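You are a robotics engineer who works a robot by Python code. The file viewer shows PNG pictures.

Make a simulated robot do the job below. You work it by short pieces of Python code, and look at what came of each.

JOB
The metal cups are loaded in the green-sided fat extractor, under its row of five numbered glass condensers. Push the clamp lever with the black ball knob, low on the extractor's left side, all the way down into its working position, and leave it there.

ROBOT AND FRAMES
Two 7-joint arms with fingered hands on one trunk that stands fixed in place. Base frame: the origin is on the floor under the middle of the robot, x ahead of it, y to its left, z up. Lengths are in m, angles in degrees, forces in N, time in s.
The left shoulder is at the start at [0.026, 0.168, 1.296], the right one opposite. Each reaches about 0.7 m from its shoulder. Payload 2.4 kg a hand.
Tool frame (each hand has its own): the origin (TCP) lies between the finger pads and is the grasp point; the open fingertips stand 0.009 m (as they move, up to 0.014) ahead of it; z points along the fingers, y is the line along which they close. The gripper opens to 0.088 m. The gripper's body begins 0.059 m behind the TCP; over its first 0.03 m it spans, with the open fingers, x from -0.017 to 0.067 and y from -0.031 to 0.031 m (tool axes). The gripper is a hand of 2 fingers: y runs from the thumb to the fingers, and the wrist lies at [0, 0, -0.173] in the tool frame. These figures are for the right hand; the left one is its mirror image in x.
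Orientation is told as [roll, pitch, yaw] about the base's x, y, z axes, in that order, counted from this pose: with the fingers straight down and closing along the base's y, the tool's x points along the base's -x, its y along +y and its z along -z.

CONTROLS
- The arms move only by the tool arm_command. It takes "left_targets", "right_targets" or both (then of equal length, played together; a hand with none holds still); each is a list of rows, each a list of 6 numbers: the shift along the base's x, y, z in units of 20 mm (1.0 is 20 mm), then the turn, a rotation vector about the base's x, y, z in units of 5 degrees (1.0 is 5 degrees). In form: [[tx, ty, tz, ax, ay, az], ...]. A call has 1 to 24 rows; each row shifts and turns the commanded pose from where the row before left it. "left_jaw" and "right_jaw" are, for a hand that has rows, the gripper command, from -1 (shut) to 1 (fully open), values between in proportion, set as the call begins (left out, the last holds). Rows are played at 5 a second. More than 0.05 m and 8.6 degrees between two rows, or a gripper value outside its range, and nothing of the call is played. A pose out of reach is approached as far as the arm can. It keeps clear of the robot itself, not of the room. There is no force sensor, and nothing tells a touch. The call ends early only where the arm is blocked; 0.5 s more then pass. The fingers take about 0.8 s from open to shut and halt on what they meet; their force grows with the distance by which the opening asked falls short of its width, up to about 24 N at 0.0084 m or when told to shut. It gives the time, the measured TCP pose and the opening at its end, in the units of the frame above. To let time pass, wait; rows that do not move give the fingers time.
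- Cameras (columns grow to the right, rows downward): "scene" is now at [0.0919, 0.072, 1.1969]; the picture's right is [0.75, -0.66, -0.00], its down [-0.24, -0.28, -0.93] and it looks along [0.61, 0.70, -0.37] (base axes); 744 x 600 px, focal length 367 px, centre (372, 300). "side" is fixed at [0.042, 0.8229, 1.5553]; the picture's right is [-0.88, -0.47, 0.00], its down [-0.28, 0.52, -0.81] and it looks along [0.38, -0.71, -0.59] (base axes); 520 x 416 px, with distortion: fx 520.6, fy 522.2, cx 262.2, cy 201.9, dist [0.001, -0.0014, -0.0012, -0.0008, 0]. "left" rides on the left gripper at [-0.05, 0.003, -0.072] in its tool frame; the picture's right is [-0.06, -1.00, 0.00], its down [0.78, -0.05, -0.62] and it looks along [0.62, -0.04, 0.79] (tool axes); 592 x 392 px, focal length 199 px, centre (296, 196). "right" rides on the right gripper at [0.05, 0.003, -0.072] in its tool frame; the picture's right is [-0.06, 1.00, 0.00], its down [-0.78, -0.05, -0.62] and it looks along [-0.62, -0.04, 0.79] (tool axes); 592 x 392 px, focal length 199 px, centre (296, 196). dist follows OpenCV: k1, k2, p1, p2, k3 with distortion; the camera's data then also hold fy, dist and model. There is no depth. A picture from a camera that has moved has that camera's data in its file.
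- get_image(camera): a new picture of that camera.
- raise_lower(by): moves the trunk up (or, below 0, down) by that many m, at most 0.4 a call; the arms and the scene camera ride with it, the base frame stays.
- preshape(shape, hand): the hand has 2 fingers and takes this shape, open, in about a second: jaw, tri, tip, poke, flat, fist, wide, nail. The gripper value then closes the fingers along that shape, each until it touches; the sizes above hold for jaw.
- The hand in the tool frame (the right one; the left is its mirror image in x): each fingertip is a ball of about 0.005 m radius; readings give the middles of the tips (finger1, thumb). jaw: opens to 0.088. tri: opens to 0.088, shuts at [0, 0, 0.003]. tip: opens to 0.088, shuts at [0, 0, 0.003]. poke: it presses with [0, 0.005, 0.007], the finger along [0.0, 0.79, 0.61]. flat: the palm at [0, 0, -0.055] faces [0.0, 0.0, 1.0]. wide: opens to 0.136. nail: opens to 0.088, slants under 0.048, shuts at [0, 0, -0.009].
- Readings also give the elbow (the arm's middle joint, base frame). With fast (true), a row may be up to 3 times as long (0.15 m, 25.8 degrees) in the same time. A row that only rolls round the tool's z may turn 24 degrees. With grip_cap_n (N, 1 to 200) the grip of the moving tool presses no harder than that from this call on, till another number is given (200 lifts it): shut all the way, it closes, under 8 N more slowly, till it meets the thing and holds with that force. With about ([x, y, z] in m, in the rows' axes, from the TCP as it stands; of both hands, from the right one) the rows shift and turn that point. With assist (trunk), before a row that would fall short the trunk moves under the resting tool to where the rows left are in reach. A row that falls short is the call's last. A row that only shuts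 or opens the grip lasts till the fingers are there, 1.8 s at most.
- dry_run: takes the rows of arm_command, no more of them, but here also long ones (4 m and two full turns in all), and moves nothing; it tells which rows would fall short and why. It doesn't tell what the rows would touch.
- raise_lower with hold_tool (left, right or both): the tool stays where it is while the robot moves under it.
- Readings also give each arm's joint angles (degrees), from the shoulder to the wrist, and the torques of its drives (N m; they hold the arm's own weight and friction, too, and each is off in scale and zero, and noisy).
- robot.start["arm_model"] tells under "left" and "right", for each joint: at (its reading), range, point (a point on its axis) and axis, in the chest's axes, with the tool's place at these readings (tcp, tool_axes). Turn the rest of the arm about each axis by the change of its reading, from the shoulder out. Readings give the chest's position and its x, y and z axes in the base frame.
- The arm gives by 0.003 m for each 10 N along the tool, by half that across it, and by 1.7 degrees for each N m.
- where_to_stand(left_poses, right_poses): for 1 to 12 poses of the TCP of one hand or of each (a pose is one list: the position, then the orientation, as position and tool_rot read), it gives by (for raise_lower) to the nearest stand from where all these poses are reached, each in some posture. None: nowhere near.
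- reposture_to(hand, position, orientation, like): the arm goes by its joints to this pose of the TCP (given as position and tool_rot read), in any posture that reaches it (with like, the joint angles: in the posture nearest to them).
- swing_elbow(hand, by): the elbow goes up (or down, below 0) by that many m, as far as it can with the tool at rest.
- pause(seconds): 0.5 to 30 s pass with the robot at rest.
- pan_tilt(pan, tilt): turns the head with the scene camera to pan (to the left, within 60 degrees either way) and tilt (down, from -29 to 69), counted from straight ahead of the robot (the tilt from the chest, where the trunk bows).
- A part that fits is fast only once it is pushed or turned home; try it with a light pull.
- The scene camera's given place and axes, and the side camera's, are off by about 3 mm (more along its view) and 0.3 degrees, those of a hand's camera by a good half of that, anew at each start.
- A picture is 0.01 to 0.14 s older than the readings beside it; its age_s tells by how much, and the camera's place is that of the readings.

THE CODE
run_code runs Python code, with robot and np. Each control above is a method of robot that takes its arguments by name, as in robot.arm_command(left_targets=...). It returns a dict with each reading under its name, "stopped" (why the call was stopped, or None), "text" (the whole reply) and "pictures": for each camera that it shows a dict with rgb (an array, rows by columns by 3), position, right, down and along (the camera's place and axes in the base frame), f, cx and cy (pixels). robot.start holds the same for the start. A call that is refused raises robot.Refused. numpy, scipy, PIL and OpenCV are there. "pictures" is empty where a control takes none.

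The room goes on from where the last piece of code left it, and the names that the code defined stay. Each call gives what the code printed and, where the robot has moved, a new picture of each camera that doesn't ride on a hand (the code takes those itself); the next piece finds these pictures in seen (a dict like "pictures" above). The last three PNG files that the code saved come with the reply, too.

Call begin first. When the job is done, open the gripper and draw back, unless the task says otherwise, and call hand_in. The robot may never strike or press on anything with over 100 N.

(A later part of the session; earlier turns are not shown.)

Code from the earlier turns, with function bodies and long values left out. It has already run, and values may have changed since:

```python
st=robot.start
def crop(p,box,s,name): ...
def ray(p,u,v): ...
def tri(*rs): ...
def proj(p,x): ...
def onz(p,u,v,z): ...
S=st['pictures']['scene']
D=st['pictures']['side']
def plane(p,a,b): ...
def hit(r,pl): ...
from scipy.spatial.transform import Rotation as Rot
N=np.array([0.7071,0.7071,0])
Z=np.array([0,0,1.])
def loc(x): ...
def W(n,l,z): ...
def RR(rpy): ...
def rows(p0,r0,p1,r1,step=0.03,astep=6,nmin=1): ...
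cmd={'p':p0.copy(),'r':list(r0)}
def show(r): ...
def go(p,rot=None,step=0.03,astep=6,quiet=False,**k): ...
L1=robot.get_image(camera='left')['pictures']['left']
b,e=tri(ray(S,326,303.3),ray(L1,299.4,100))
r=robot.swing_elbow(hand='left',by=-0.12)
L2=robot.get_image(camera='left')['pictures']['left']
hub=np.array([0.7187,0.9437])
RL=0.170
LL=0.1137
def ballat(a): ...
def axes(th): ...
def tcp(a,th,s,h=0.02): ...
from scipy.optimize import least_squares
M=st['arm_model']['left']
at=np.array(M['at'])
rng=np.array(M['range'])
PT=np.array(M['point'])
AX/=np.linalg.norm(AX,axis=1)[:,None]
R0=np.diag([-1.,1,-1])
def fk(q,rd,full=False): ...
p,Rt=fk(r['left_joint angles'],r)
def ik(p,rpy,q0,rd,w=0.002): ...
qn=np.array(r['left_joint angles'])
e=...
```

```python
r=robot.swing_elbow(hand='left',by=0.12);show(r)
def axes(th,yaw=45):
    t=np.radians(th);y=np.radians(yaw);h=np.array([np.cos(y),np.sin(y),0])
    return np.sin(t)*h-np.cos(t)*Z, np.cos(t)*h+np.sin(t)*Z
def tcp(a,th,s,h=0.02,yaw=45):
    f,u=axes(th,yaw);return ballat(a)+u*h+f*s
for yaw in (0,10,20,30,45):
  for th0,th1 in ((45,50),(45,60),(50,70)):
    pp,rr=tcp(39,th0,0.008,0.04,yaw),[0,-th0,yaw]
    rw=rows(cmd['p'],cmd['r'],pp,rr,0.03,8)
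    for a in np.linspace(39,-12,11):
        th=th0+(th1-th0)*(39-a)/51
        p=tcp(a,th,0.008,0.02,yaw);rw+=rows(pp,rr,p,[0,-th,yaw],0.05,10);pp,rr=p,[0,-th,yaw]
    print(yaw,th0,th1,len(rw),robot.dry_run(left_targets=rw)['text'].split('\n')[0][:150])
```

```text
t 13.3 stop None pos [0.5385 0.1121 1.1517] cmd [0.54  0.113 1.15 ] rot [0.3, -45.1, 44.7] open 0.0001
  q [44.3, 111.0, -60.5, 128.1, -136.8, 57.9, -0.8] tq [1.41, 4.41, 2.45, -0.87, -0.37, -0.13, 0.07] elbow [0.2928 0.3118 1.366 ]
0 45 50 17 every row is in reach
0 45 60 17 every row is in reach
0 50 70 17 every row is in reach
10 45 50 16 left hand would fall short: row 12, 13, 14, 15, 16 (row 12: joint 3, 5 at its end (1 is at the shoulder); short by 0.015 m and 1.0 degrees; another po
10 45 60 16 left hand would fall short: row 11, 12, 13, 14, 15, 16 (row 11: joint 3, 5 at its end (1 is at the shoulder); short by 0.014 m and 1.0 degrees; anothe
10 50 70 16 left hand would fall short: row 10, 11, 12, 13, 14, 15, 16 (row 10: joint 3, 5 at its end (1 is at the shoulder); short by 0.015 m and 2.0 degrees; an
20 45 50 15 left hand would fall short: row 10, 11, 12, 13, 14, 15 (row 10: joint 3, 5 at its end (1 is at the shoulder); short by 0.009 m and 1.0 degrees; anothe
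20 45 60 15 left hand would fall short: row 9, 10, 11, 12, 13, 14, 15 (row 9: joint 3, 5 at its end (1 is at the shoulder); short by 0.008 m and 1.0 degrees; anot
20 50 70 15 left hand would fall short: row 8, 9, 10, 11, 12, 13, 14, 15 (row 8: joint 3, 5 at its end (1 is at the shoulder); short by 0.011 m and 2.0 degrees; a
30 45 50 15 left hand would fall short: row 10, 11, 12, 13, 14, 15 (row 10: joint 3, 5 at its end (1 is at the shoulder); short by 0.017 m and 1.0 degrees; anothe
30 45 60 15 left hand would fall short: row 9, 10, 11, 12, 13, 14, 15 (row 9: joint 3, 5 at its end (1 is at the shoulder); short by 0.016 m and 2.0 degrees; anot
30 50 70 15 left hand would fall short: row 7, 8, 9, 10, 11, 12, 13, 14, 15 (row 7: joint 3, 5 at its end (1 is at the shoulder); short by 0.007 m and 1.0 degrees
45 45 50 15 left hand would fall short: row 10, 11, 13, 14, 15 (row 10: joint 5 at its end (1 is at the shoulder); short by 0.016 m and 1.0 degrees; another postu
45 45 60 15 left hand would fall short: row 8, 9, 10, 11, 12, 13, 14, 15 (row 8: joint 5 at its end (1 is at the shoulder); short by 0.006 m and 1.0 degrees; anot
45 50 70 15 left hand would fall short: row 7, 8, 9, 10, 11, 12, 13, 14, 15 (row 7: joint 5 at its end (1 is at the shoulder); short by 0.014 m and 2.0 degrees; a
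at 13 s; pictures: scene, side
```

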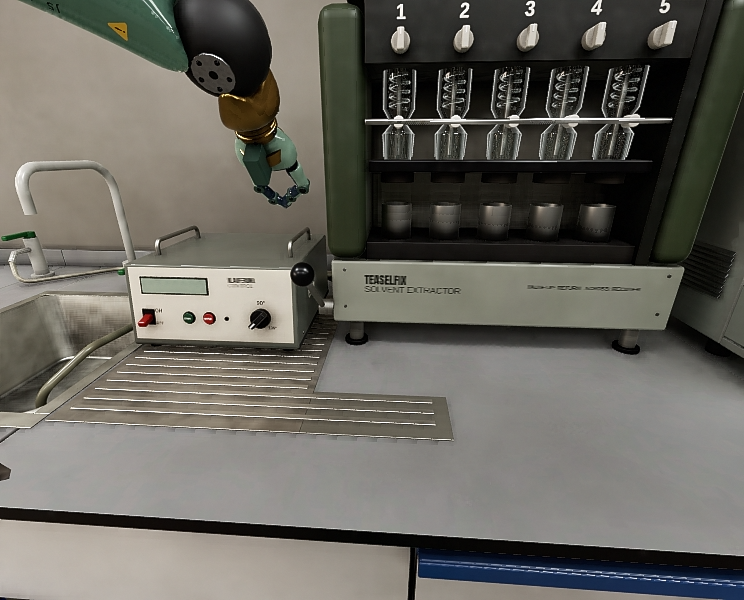

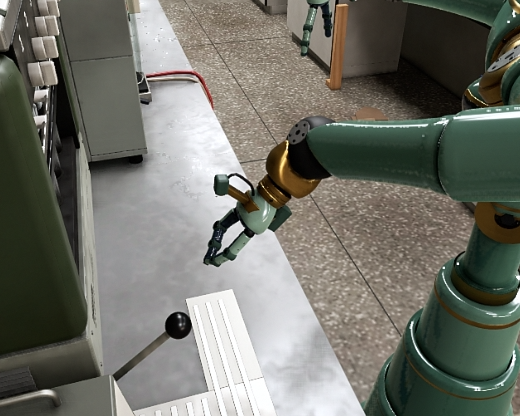

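```python
crop(seen['scene'],(510,270,660,305),9,'a.png')
print(r['chest position'],r['chest axes'],r['right_position'])
print(loc(hit(ray(seen['scene'],584,288),(N*0.692,N))))
```

```text
[0.0095, 0.0014, 1.3012] [[0.9997, 0.0, -0.0254], [0.0, 1.0, -0.0013], [0.0254, 0.0013, 0.9997]] [0.3561, 0.0474, 1.2663]
[ 0.692  -0.3146  1.0018]
at 13 s; pictures: a.png
```

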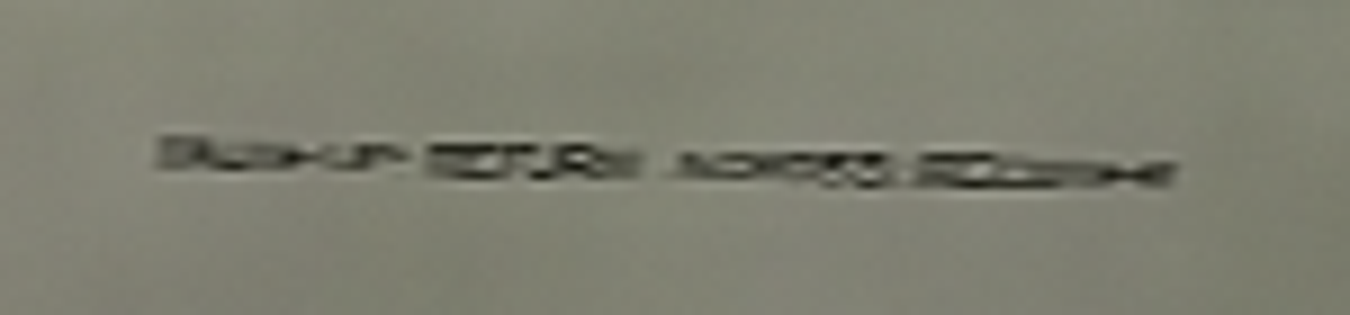

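```python
cmd['p']=np.array(r['left_position']);cmd['r']=list(r['left_tool_rot'])
r=go(tcp(39,50,0.006,0.05,0),[0,-50,0],step=0.015,astep=4)
L3=robot.get_image(camera='left')['pictures']['left']
crop(L3,(0,0,592,392),2,'a.png')
for yaw0,yaw1 in ((0,0),(0,15),(0,30),(15,15),(25,25)):
  for th0,th1 in ((50,70),(50,80)):
    pp,rr=cmd['p'],cmd['r'];rw=[]
    for a in np.linspace(39,-12,15):
        th=th0+(th1-th0)*(39-a)/51;yaw=yaw0+(yaw1-yaw0)*(39-a)/51
        p=tcp(a,th,0.008,0.02,yaw);rw+=rows(pp,rr,p,[0,-th,yaw],0.03,8);pp,rr=p,[0,-th,yaw]
    print(yaw0,yaw1,th0,th1,len(rw),robot.dry_run(left_targets=rw)['text'].split('\n')[0][:150])
```

```text
t 16.8 stop None pos [0.6131 0.0897 1.0858] cmd [0.6125 0.0877 1.0851] rot [-0.3, -49.7, 0.3] open 0.0001
  q [-17.3, 115.0, -34.8, 92.7, -113.6, -16.4, -44.4] tq [3.03, 6.09, 1.56, -1.64, 0.05, -0.24, 0.05] elbow [0.3539 0.2412 1.3814]
0 0 50 70 16 every row is in reach
0 0 50 80 16 every row is in reach
0 15 50 70 16 every row is in reach
0 15 50 80 16 every row is in reach
0 30 50 70 16 every row is in reach
0 30 50 80 16 every row is in reach
15 15 50 70 16 every row is in reach
15 15 50 80 16 every row is in reach
25 25 50 70 18 every row is in reach
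25 25 50 80 18 every row is in reach
at 17 s; pictures: scene, side, a.png
```

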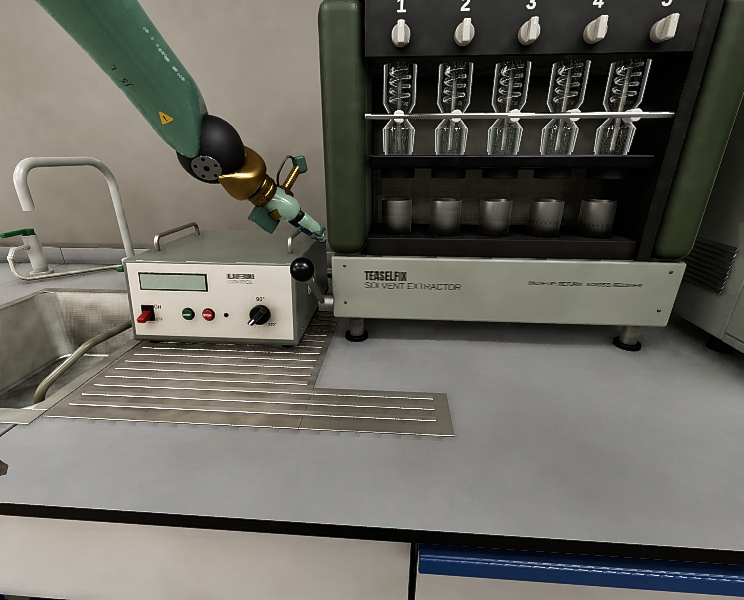

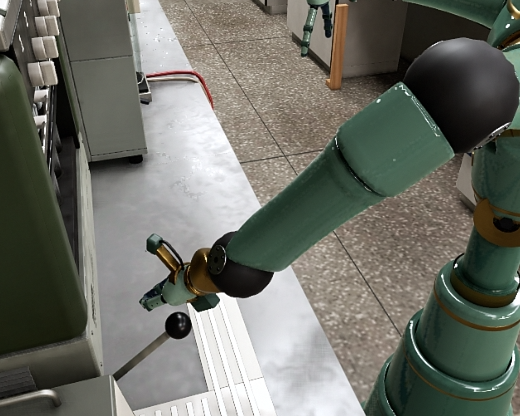

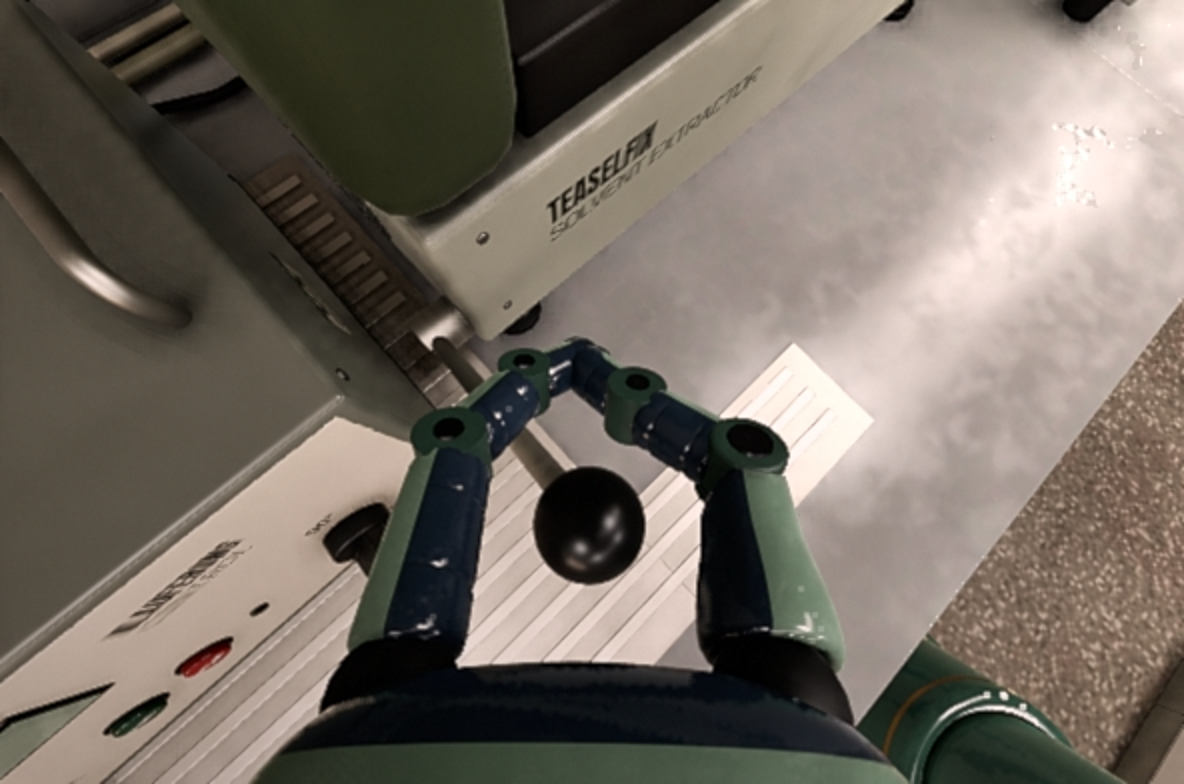

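```python
b,e=tri(ray(S,302.2,269.8),ray(D,178.6,325.4),ray(L1,294,157.5),ray(L3,294.7,262));print('ball',loc(b),e)
b,e=tri(ray(S,322.8,302),ray(L1,294.5,102),ray(L3,219.5,172));print('rodbase',loc(b),e)
print(proj(L3,W(0.7187,0.108,0.9437)),proj(L3,W(0.7121,0.108,0.9496)),proj(L1,W(0.7187,0.108,0.9437)),proj(S,W(0.7187,0.108,0.9437)))
crop(L3,(185,135,265,205),12,'a.png')
for yaw in (25,30,35,40):
  for th0,th1 in ((45,70),(50,80)):
    pp,rr=tcp(39,th0,0.006,0.04,yaw),[0,-th0,yaw];rw=rows(cmd['p'],cmd['r'],pp,rr,0.03,8)
    for a in np.linspace(39,-12,15):
        th=th0+(th1-th0)*(39-a)/51
        p=tcp(a,th,0.008,0.02,yaw);rw+=rows(pp,rr,p,[0,-th,yaw],0.03,8);pp,rr=p,[0,-th,yaw]
    print(yaw,th0,th1,len(rw),robot.dry_run(left_targets=rw)['text'].split('\n')[0][:150])
```

```text
ball [0.5862 0.1134 1.0507] [np.float64(0.0009632768486635345), np.float64(0.000657749386985098), np.float64(0.0010042501954841915), np.float64(0.0005840645643101578)]
rodbase [0.7037 0.1143 0.9551] [np.float64(0.0007508388287651617), np.float64(0.0014796719198974296), np.float64(0.0013518313815359096)]
[218.0900586 161.7635262] [220.02326655 163.94750913] [298.99924895  98.59851106] [327.7936352  304.81175458]
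25 45 70 19 every row is in reach
25 50 80 19 every row is in reach
30 45 70 19 left hand would fall short: row 15 (row 15: joint 1 at its end (1 is at the shoulder); short by 0.012 m and 2.0 degrees; another posture of the arm re
30 50 80 19 every row is in reach
35 45 70 20 left hand would fall short: row 15, 16, 17, 18, 19, 20 (row 15: joint 1 at its end (1 is at the shoulder); short by 0.004 m and 1.0 degrees; another p
35 50 80 20 left hand would fall short: row 14, 15, 16, 17 (row 14: joint 1 at its end (1 is at the shoulder); short by 0.005 m and 1.0 degrees; another posture o
40 45 70 21 left hand would fall short: row 16, 17, 18, 19, 20, 21 (row 16: joint 1 at its end (1 is at the shoulder); short by 0.007 m and 1.0 degrees; another p
40 50 80 20 left hand would fall short: row 14, 15, 16, 17, 18, 19, 20 (row 14: joint 1 at its end (1 is at the shoulder); short by 0.008 m and 2.0 degrees; anoth
at 17 s; pictures: scene, side, a.png
```

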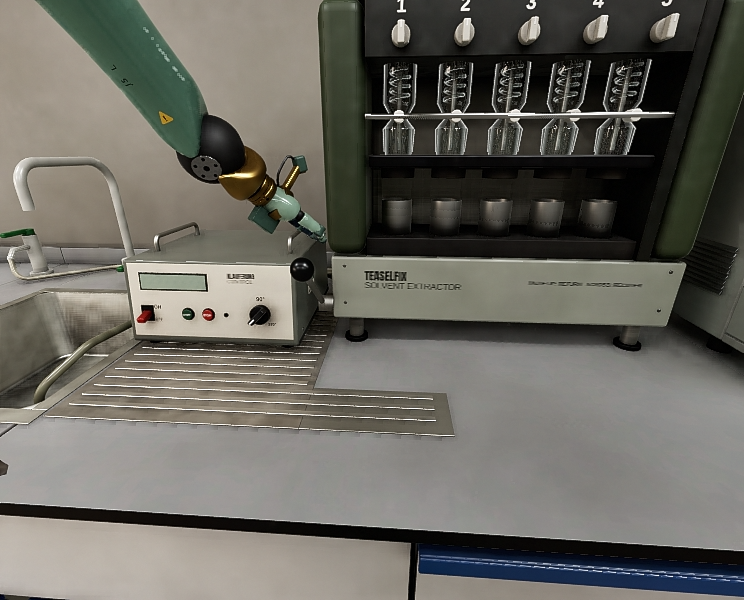

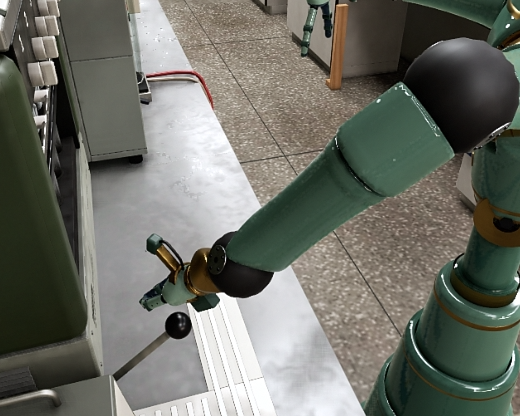

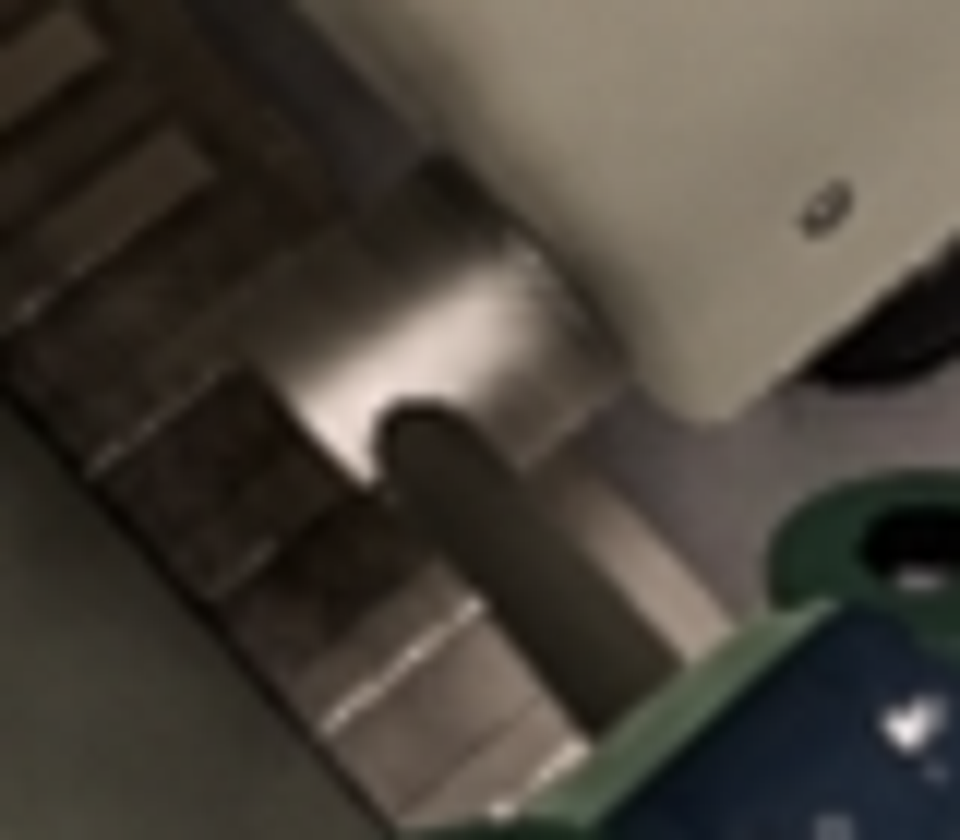

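```python
hub=np.array([0.7158,0.9458]);LL=0.1135
RL=np.hypot(hub[0]-0.5863,1.0506-hub[1]);A0=np.degrees(np.arctan2(1.0506-hub[1],hub[0]-0.5863));print(RL,A0)
YAW=20
r=go(tcp(A0,50,0.005,0.045,YAW),[0,-50,YAW],step=0.01,astep=3)
r=go(tcp(A0,50,0.005,0.029,YAW),step=0.005)
def force(r,tq0=None):
    p,Rt,pts,axs=fk(r['left_joint angles'],r,True)
    J=np.array([np.cross(axs[i],p-pts[i]) for i in range(7)])
    return J
def look():
    global LC,SD,SC
    LC=robot.get_image(camera='left')['pictures']['left'];SD=robot.get_image(camera='side')['pictures']['side'];SC=robot.get_image(camera='scene')['pictures']['scene']
    crop(LC,(146,110,446,330),3,'a.png');crop(SD,(90,266,290,416),5,'b.png');crop(SC,(200,180,400,400),4,'c.png')
look()
```

```text
0.16659318713560883 38.982083543886084
t 18.7 stop None pos [0.6162 0.1013 1.0826] cmd [0.616  0.0997 1.0819] rot [-0.3, -49.6, 20.3] open 0.0001
  q [40.1, 100.4, -68.3, 101.2, -141.2, 20.5, -23.0] tq [1.47, 4.66, 2.87, -0.92, -0.04, -0.16, 0.01] elbow [0.3248 0.2968 1.3199]
t 19.7 stop None pos [0.6057 0.1052 1.0719] cmd [0.6067 0.104  1.0696] rot [-0.2, -49.6, 20.2] open 0.0001
  q [42.4, 100.9, -73.4, 102.7, -149.6, 19.7, -15.0] tq [1.93, 4.93, 2.77, -0.46, -0.11, -0.17, 0.07] elbow [0.3182 0.2988 1.3197]
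at 20 s; pictures: scene, side, a.png, b.png, c.png
```

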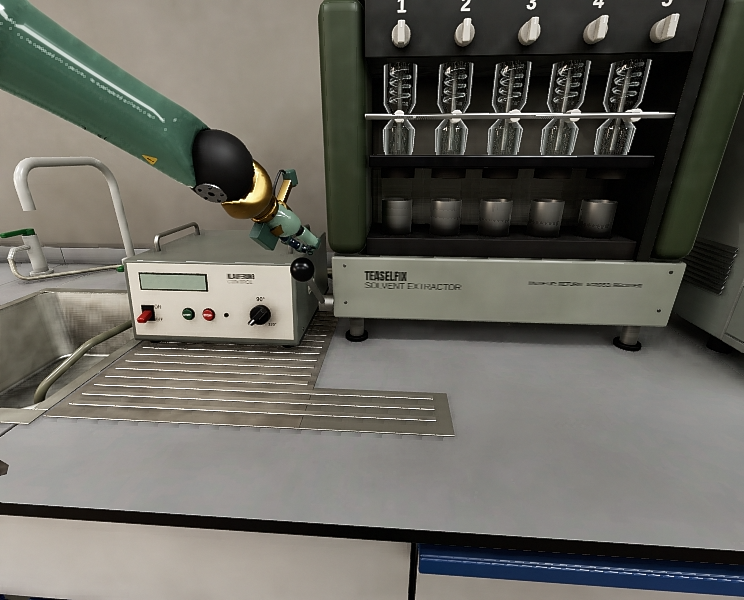

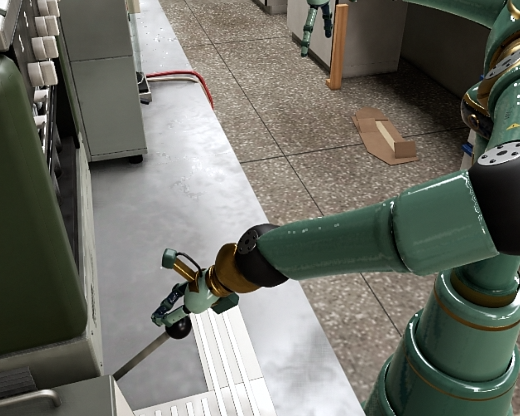

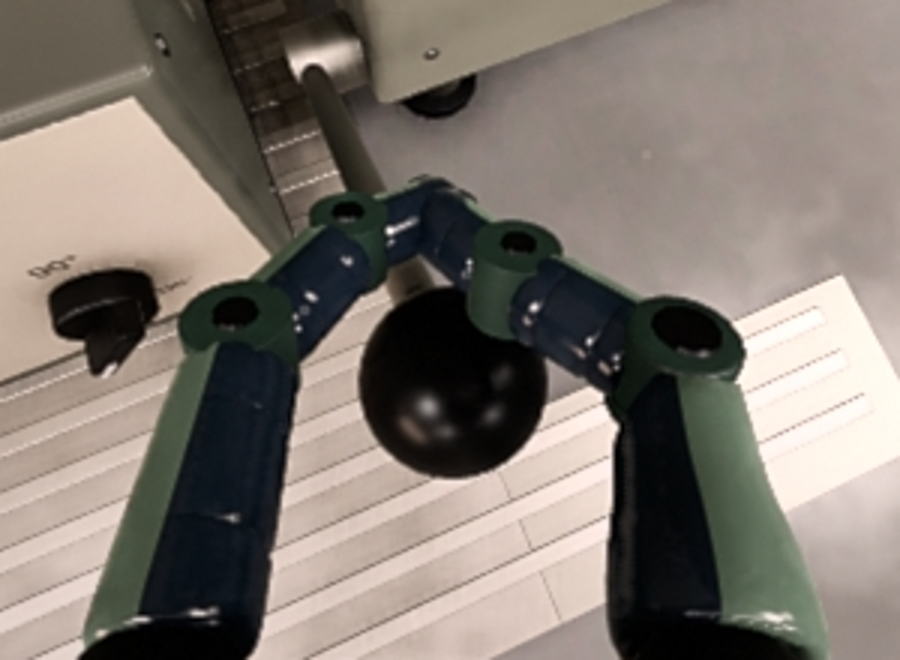

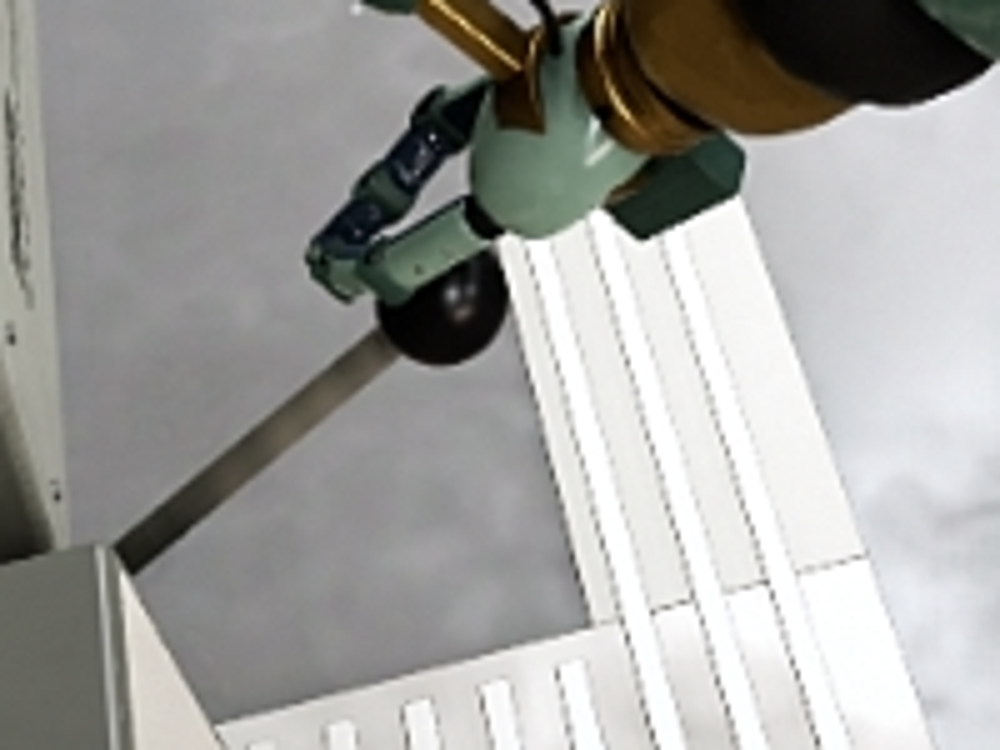

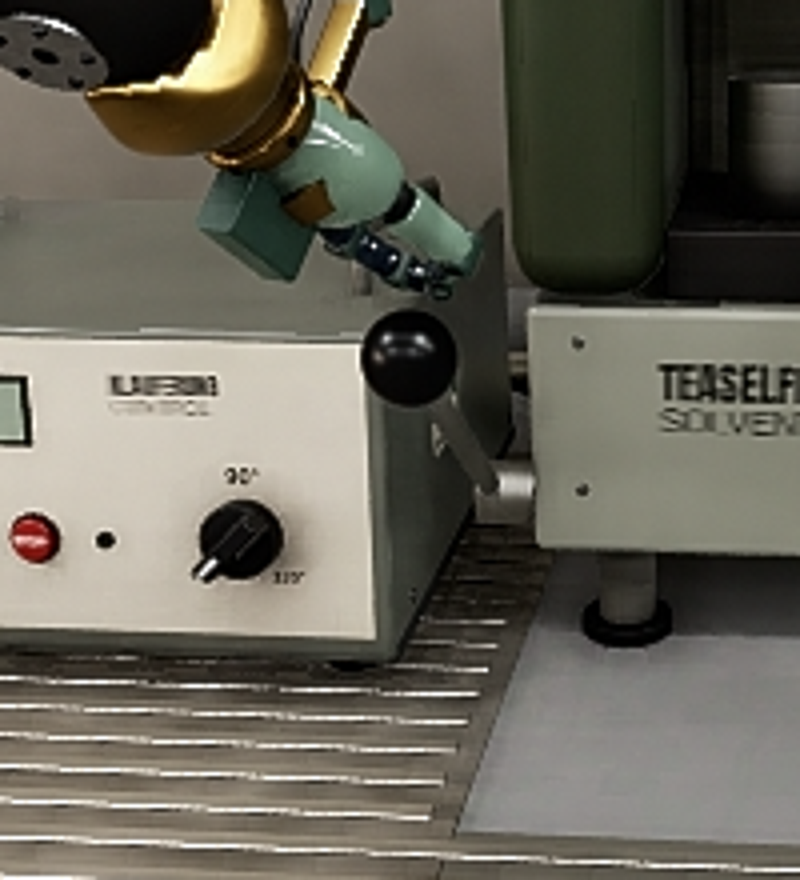

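```python
def test(yaw0,yaw1,th0,th1,n=18):
    pp,rr=cmd['p'],cmd['r'];rw=[]
    for a in np.linspace(A0,-12,n):
        k=(A0-a)/51;th=th0+(th1-th0)*k;yaw=yaw0+(yaw1-yaw0)*k
        p=tcp(a,th,0.005,0.021,yaw);rw+=rows(pp,rr,p,[0,-th,yaw],0.03,8);pp,rr=p,[0,-th,yaw]
    print(yaw0,yaw1,th0,th1,len(rw),robot.dry_run(left_targets=rw)['text'].split('\n')[0][:170])
for a in ((20,20,50,75),(10,10,50,75),(0,0,50,75),(0,20,50,75)): test(*a)
# family of postures at this pose
q=np.array(r['left_joint angles'])
for q0 in ([40,100,-70,103,-150,20,-15],[0,100,-30,103,-140,15,-20],[-20,80,10,103,-130,30,-50],[-30,58,38,103,-125,45,-75],[-20,35,50,103,-135,65,-90],[-20,50,40,103,50,-55,95]):
    qq,e=ik(cmd['p'],cmd['r'],np.array(q0,float),r);print(np.round(qq),round(e,2),loc(fk(qq,r,True)[2][3]))
```

```text
20 20 50 75 18 left hand would fall short: row 10, 11, 12, 13, 14, 15, 16, 17, 18 (row 10: joint 2, 3 at its end (1 is at the shoulder); short by 0.007 m and 1.0 degrees; another postur
10 10 50 75 19 left hand would fall short: row 13, 14, 15, 16, 17, 18, 19 (row 13: joint 2, 3 at its end (1 is at the shoulder); short by 0.005 m and 1.0 degrees; another posture of the
0 0 50 75 20 every row is in reach
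0 20 50 75 20 every row is in reach
[  40.  100.  -72.  101. -152.   19.  -13.] 0.0 [0.3251 0.296  1.3172]
[  17.  102.  -53.  101. -162.   17.    2.] 0.0 [0.3324 0.2861 1.3341]
[ -38.   66.   34.  101. -131.   39.  -61.] 0.0 [0.2863 0.3096 1.207 ]
[ -27.   59.   32.  101. -132.   47.  -71.] 0.0 [0.2768 0.2981 1.1723]
[  -8.   41.   37.  101. -138.   63.  -90.] 0.0 [0.2629 0.2421 1.1012]
[-17.  49.  34. 101.  46. -55.  99.] 0.0 [0.2676 0.2733 1.1319]
at 20 s; pictures: scene, side
```

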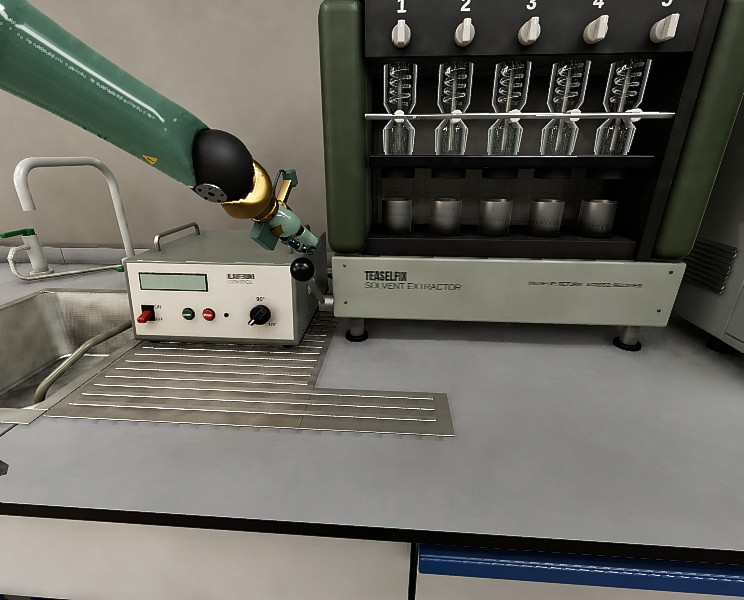

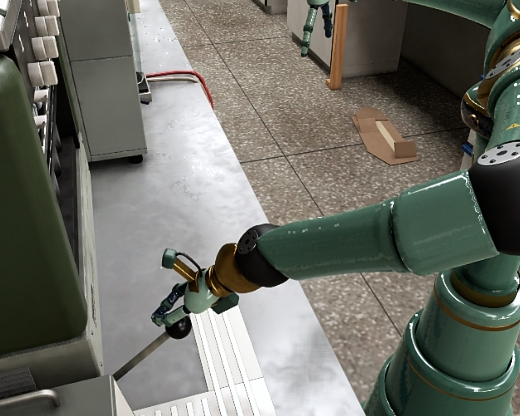

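```python
r=go(tcp(A0,50,0.005,0.045,YAW),step=0.008)
r=go(W(0.56,0.11,1.14),step=0.015)
qa=np.array(r['left_joint angles'])
for like in ([-27,59,38,110,-125,55,-71],[-15,50,45,110,-125,65,-80]):
    qb,e=ik(cmd['p'],cmd['r'],np.array(like,float),r);print(' to',np.round(qb),round(e,2))
    tr=np.array([loc(fk(qa+(qb-qa)*t,r)[0]) for t in np.linspace(0,1,21)])
    print('   tcp min',tr.min(0),'max',tr.max(0),'elbow',loc(fk(qb,r,True)[2][3]))
```

```text
t 20.7 stop None pos [0.6156 0.1011 1.0829] cmd [0.616  0.0997 1.0819] rot [-0.3, -49.6, 20.3] open 0.0001
  q [39.9, 100.4, -68.2, 101.2, -141.3, 20.4, -22.9] tq [2.18, 4.64, 2.79, -0.79, -0.2, -0.12, 0.06] elbow [0.3222 0.2971 1.3211]
t 22.4 stop None pos [0.5584 0.1108 1.1405] cmd [0.56 0.11 1.14] rot [-0.3, -49.6, 20.3] open 0.0001
  q [43.0, 116.3, -68.4, 119.7, -139.4, 23.5, -18.9] tq [0.32, 4.61, 2.69, -1.05, -0.05, -0.24, 0.03] elbow [0.2768 0.3222 1.3743]
 to [ -33.   53.   51.  119. -128.   65.  -71.] 0.0
   tcp min [ 0.5406 -0.0613  1.14  ] max [0.562  0.1124 1.1596] elbow [0.2523 0.3103 1.1667]
 to [ -22.   47.   48.  119. -131.   72.  -78.] 0.0
   tcp min [ 0.5463 -0.0666  1.14  ] max [0.5659 0.1124 1.1792] elbow [0.2528 0.2859 1.134 ]
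at 22 s; pictures: scene, side
```

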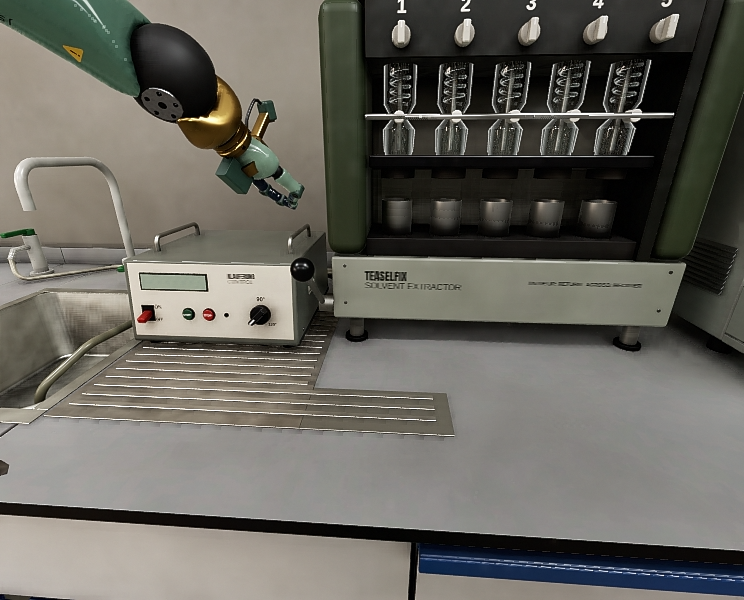

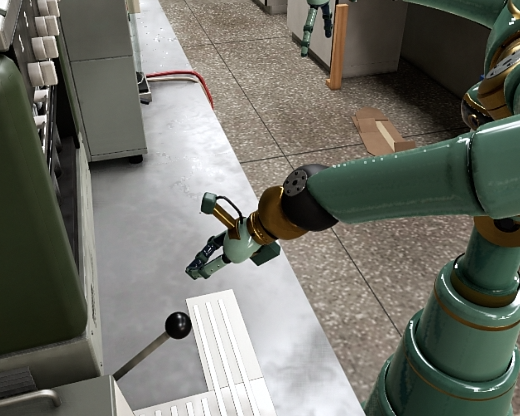

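```python
r=robot.reposture_to(hand='left',position=list(cmd['p']),orientation=cmd['r'],like=[-33,53,51,119,-128,65,-71]);show(r)
for a in ((20,20,50,75),(25,25,50,75),(30,30,50,75),(35,35,50,75)): test(*a)
```

```text
t 26.2 stop None pos [0.5604 0.11   1.1407] cmd [0.56 0.11 1.14] rot [0.1, -49.7, 19.9] open 0.0001
  q [-31.8, 52.5, 51.3, 119.6, -128.5, 66.2, -71.3] tq [0.95, 4.82, 2.37, 0.95, -0.18, -0.39, 0.08] elbow [0.252  0.3079 1.1602]
20 20 50 75 20 every row is in reach
25 25 50 75 20 every row is in reach
30 30 50 75 20 every row is in reach
35 35 50 75 20 every row is in reach
at 26 s; pictures: scene, side
```

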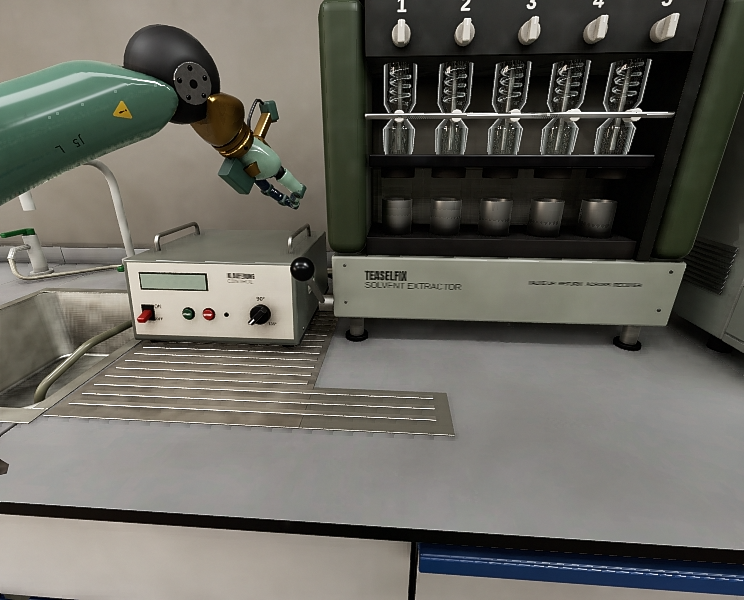

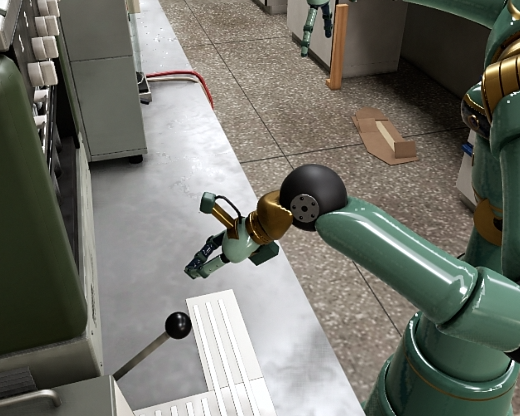

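```python
YAW=28
r=go(tcp(A0,50,0.005,0.05,YAW),[0,-50,YAW],step=0.012,astep=3)
r=go(tcp(A0,50,0.005,0.028,YAW),step=0.005)
test(YAW,YAW,50,75)
def ball_tool(r,b):
    Rt=RR(r['left_tool_rot']).as_matrix()@R0
    return np.round(Rt.T@(b-np.array(r['left_position'])),4)
print(ball_tool(r,ballat(A0)),r['left_fingertips'])
look()
```

```text
t 28.0 stop None pos [0.621  0.1028 1.086 ] cmd [0.6207 0.103  1.0857] rot [0.3, -49.8, 27.5] open 0.0001
  q [-19.7, 58.1, 30.1, 102.6, -140.0, 55.6, -61.7] tq [1.29, 5.0, 2.89, 1.73, -0.15, -0.3, 0.07] elbow [0.2872 0.2848 1.1606]
t 29.3 stop None pos [0.607  0.1075 1.0684] cmd [0.6072 0.1071 1.0688] rot [0.2, -49.9, 27.5] open 0.0001
  q [-23.0, 54.6, 31.6, 104.9, -142.3, 54.3, -61.8] tq [1.23, 4.96, 2.71, 1.76, -0.2, -0.24, 0.05] elbow [0.2706 0.2867 1.1535]
28 28 50 75 18 every row is in reach
[ 0.0275 -0.0005 -0.005 ] [[-0.0006, 0.0019, 0.0034], [-0.0003, 0.0004, 0.0008]]
at 29 s; pictures: scene, side, a.png, b.png, c.png
```

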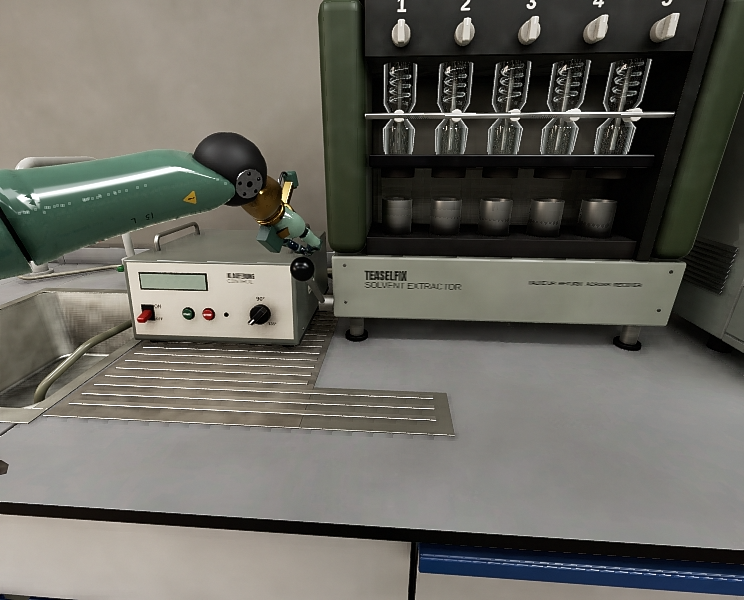

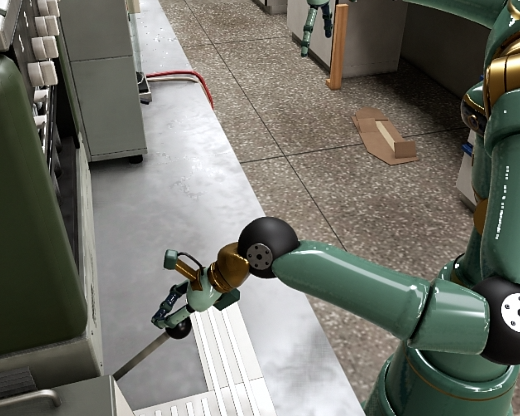

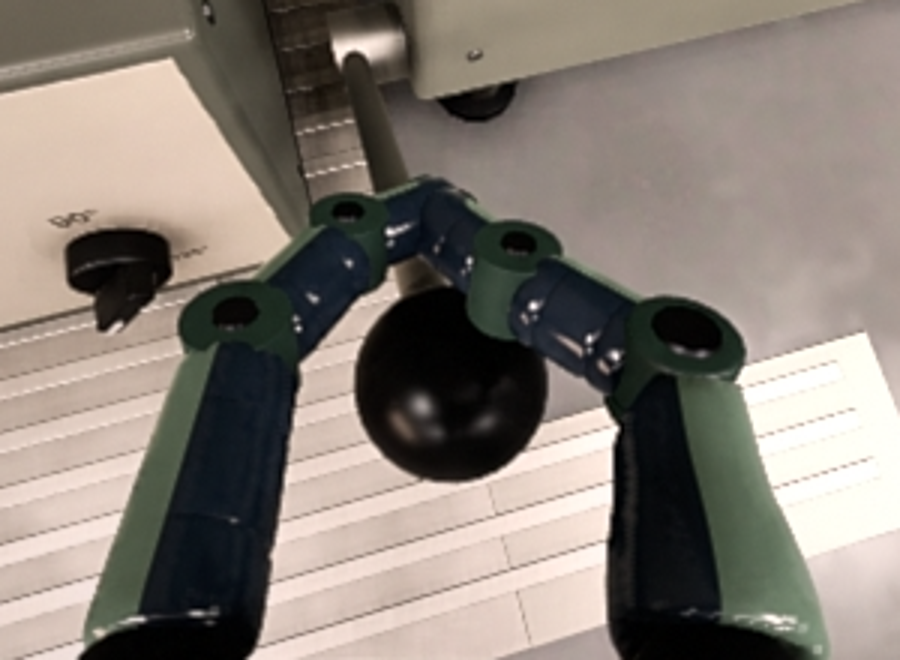

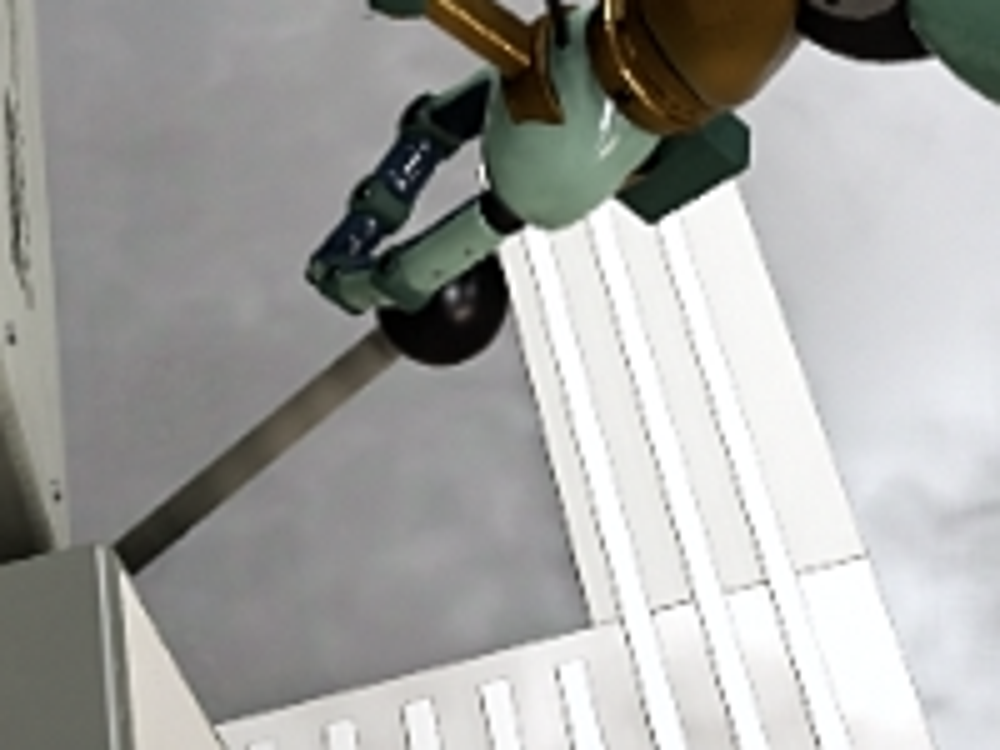

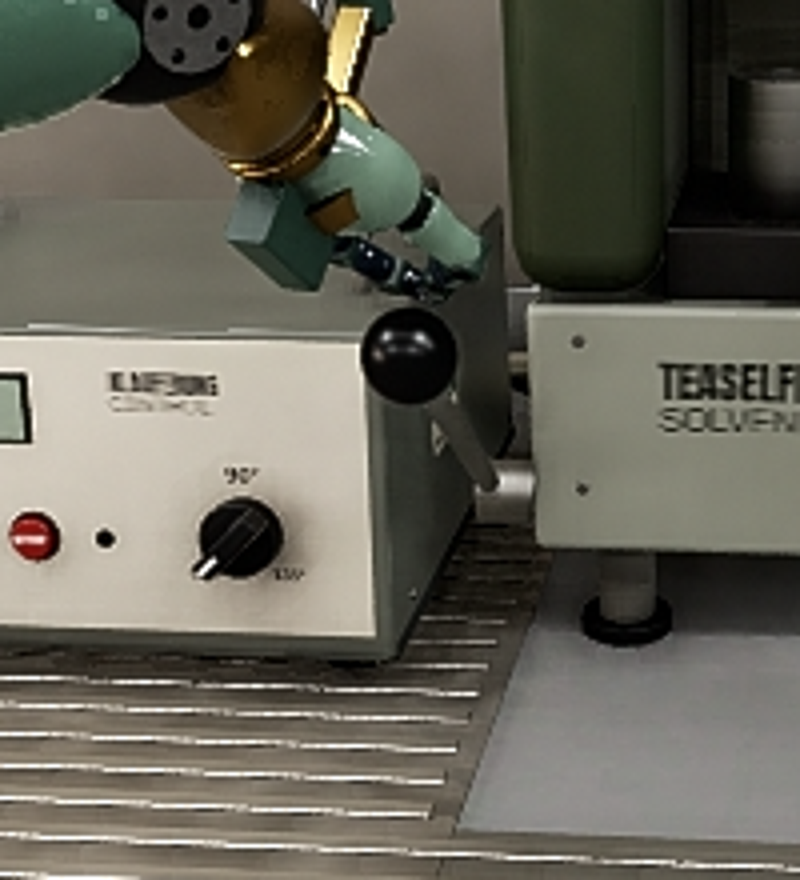

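```python
tq0=np.array(r['left_joint torques'])
def est(r):
    J=force(r);F=np.linalg.lstsq(J,np.array(r['left_joint torques'])-tq0,rcond=None)[0]
    return np.round(loc(F),1)
def thof(a): return 50+18*(A0-a)/45
def step(a,s=0.005,h=0.021):
    th=thof(a)
    r=go(tcp(a,th,s,h,YAW),[0,-th,YAW],step=0.003,astep=1,quiet=True)
    dev=np.array(r['left_position'])-cmd['p']
    print('a %.1f'%a,'dev mm',np.round(loc(dev)*1000,1),'F',est(r),'rot',r['left_tool_rot'],'tips',r['left_fingertips'],r['stopped'])
    return r,np.linalg.norm(dev)
for a in (A0,37,35,33,31):
    r,d=step(a)
    if d>0.006 or r['stopped']: break
show(r);look()
```

```text
a 39.0 dev mm [-0.9  0.8  1.1] F [-1.1 -0.1 -0.1] rot [0.2, -49.9, 27.6] tips [[-0.0006, 0.0019, 0.0034], [-0.0003, 0.0004, 0.0008]] None
a 37.0 dev mm [-1.5 -0.2 -0.6] F [ 0.3  0.4 -1.2] rot [-0.1, -50.8, 27.8] tips [[-0.0006, 0.0019, 0.0034], [-0.0003, 0.0004, 0.0008]] None
a 35.0 dev mm [-0.9 -0.6 -0.4] F [ 0.2 -0.8 -1.7] rot [0.0, -51.7, 27.8] tips [[-0.0006, 0.0019, 0.0034], [-0.0003, 0.0004, 0.0008]] None
a 33.0 dev mm [-0.1 -0.8 -1. ] F [ 0.6 -0.4 -2.2] rot [0.2, -52.1, 27.6] tips [[-0.0006, 0.0019, 0.0034], [-0.0003, 0.0004, 0.0008]] None
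a 31.0 dev mm [-1.  -0.5  0.3] F [-4.2  1.   0. ] rot [0.3, -53.0, 27.7] tips [[-0.0006, 0.0019, 0.0034], [-0.0003, 0.0004, 0.0008]] None
t 33.4 stop None pos [0.5879 0.1082 1.0457] cmd [0.5889 0.1086 1.0454] rot [0.3, -53.0, 27.7] open 0.0001
  q [-25.8, 47.7, 31.4, 108.1, -149.4, 49.3, -61.0] tq [0.26, 4.12, 2.2, 1.89, -0.12, -0.16, 0.07] elbow [0.2446 0.2876 1.1319]
at 33 s; pictures: scene, side, a.png, b.png, c.png
```

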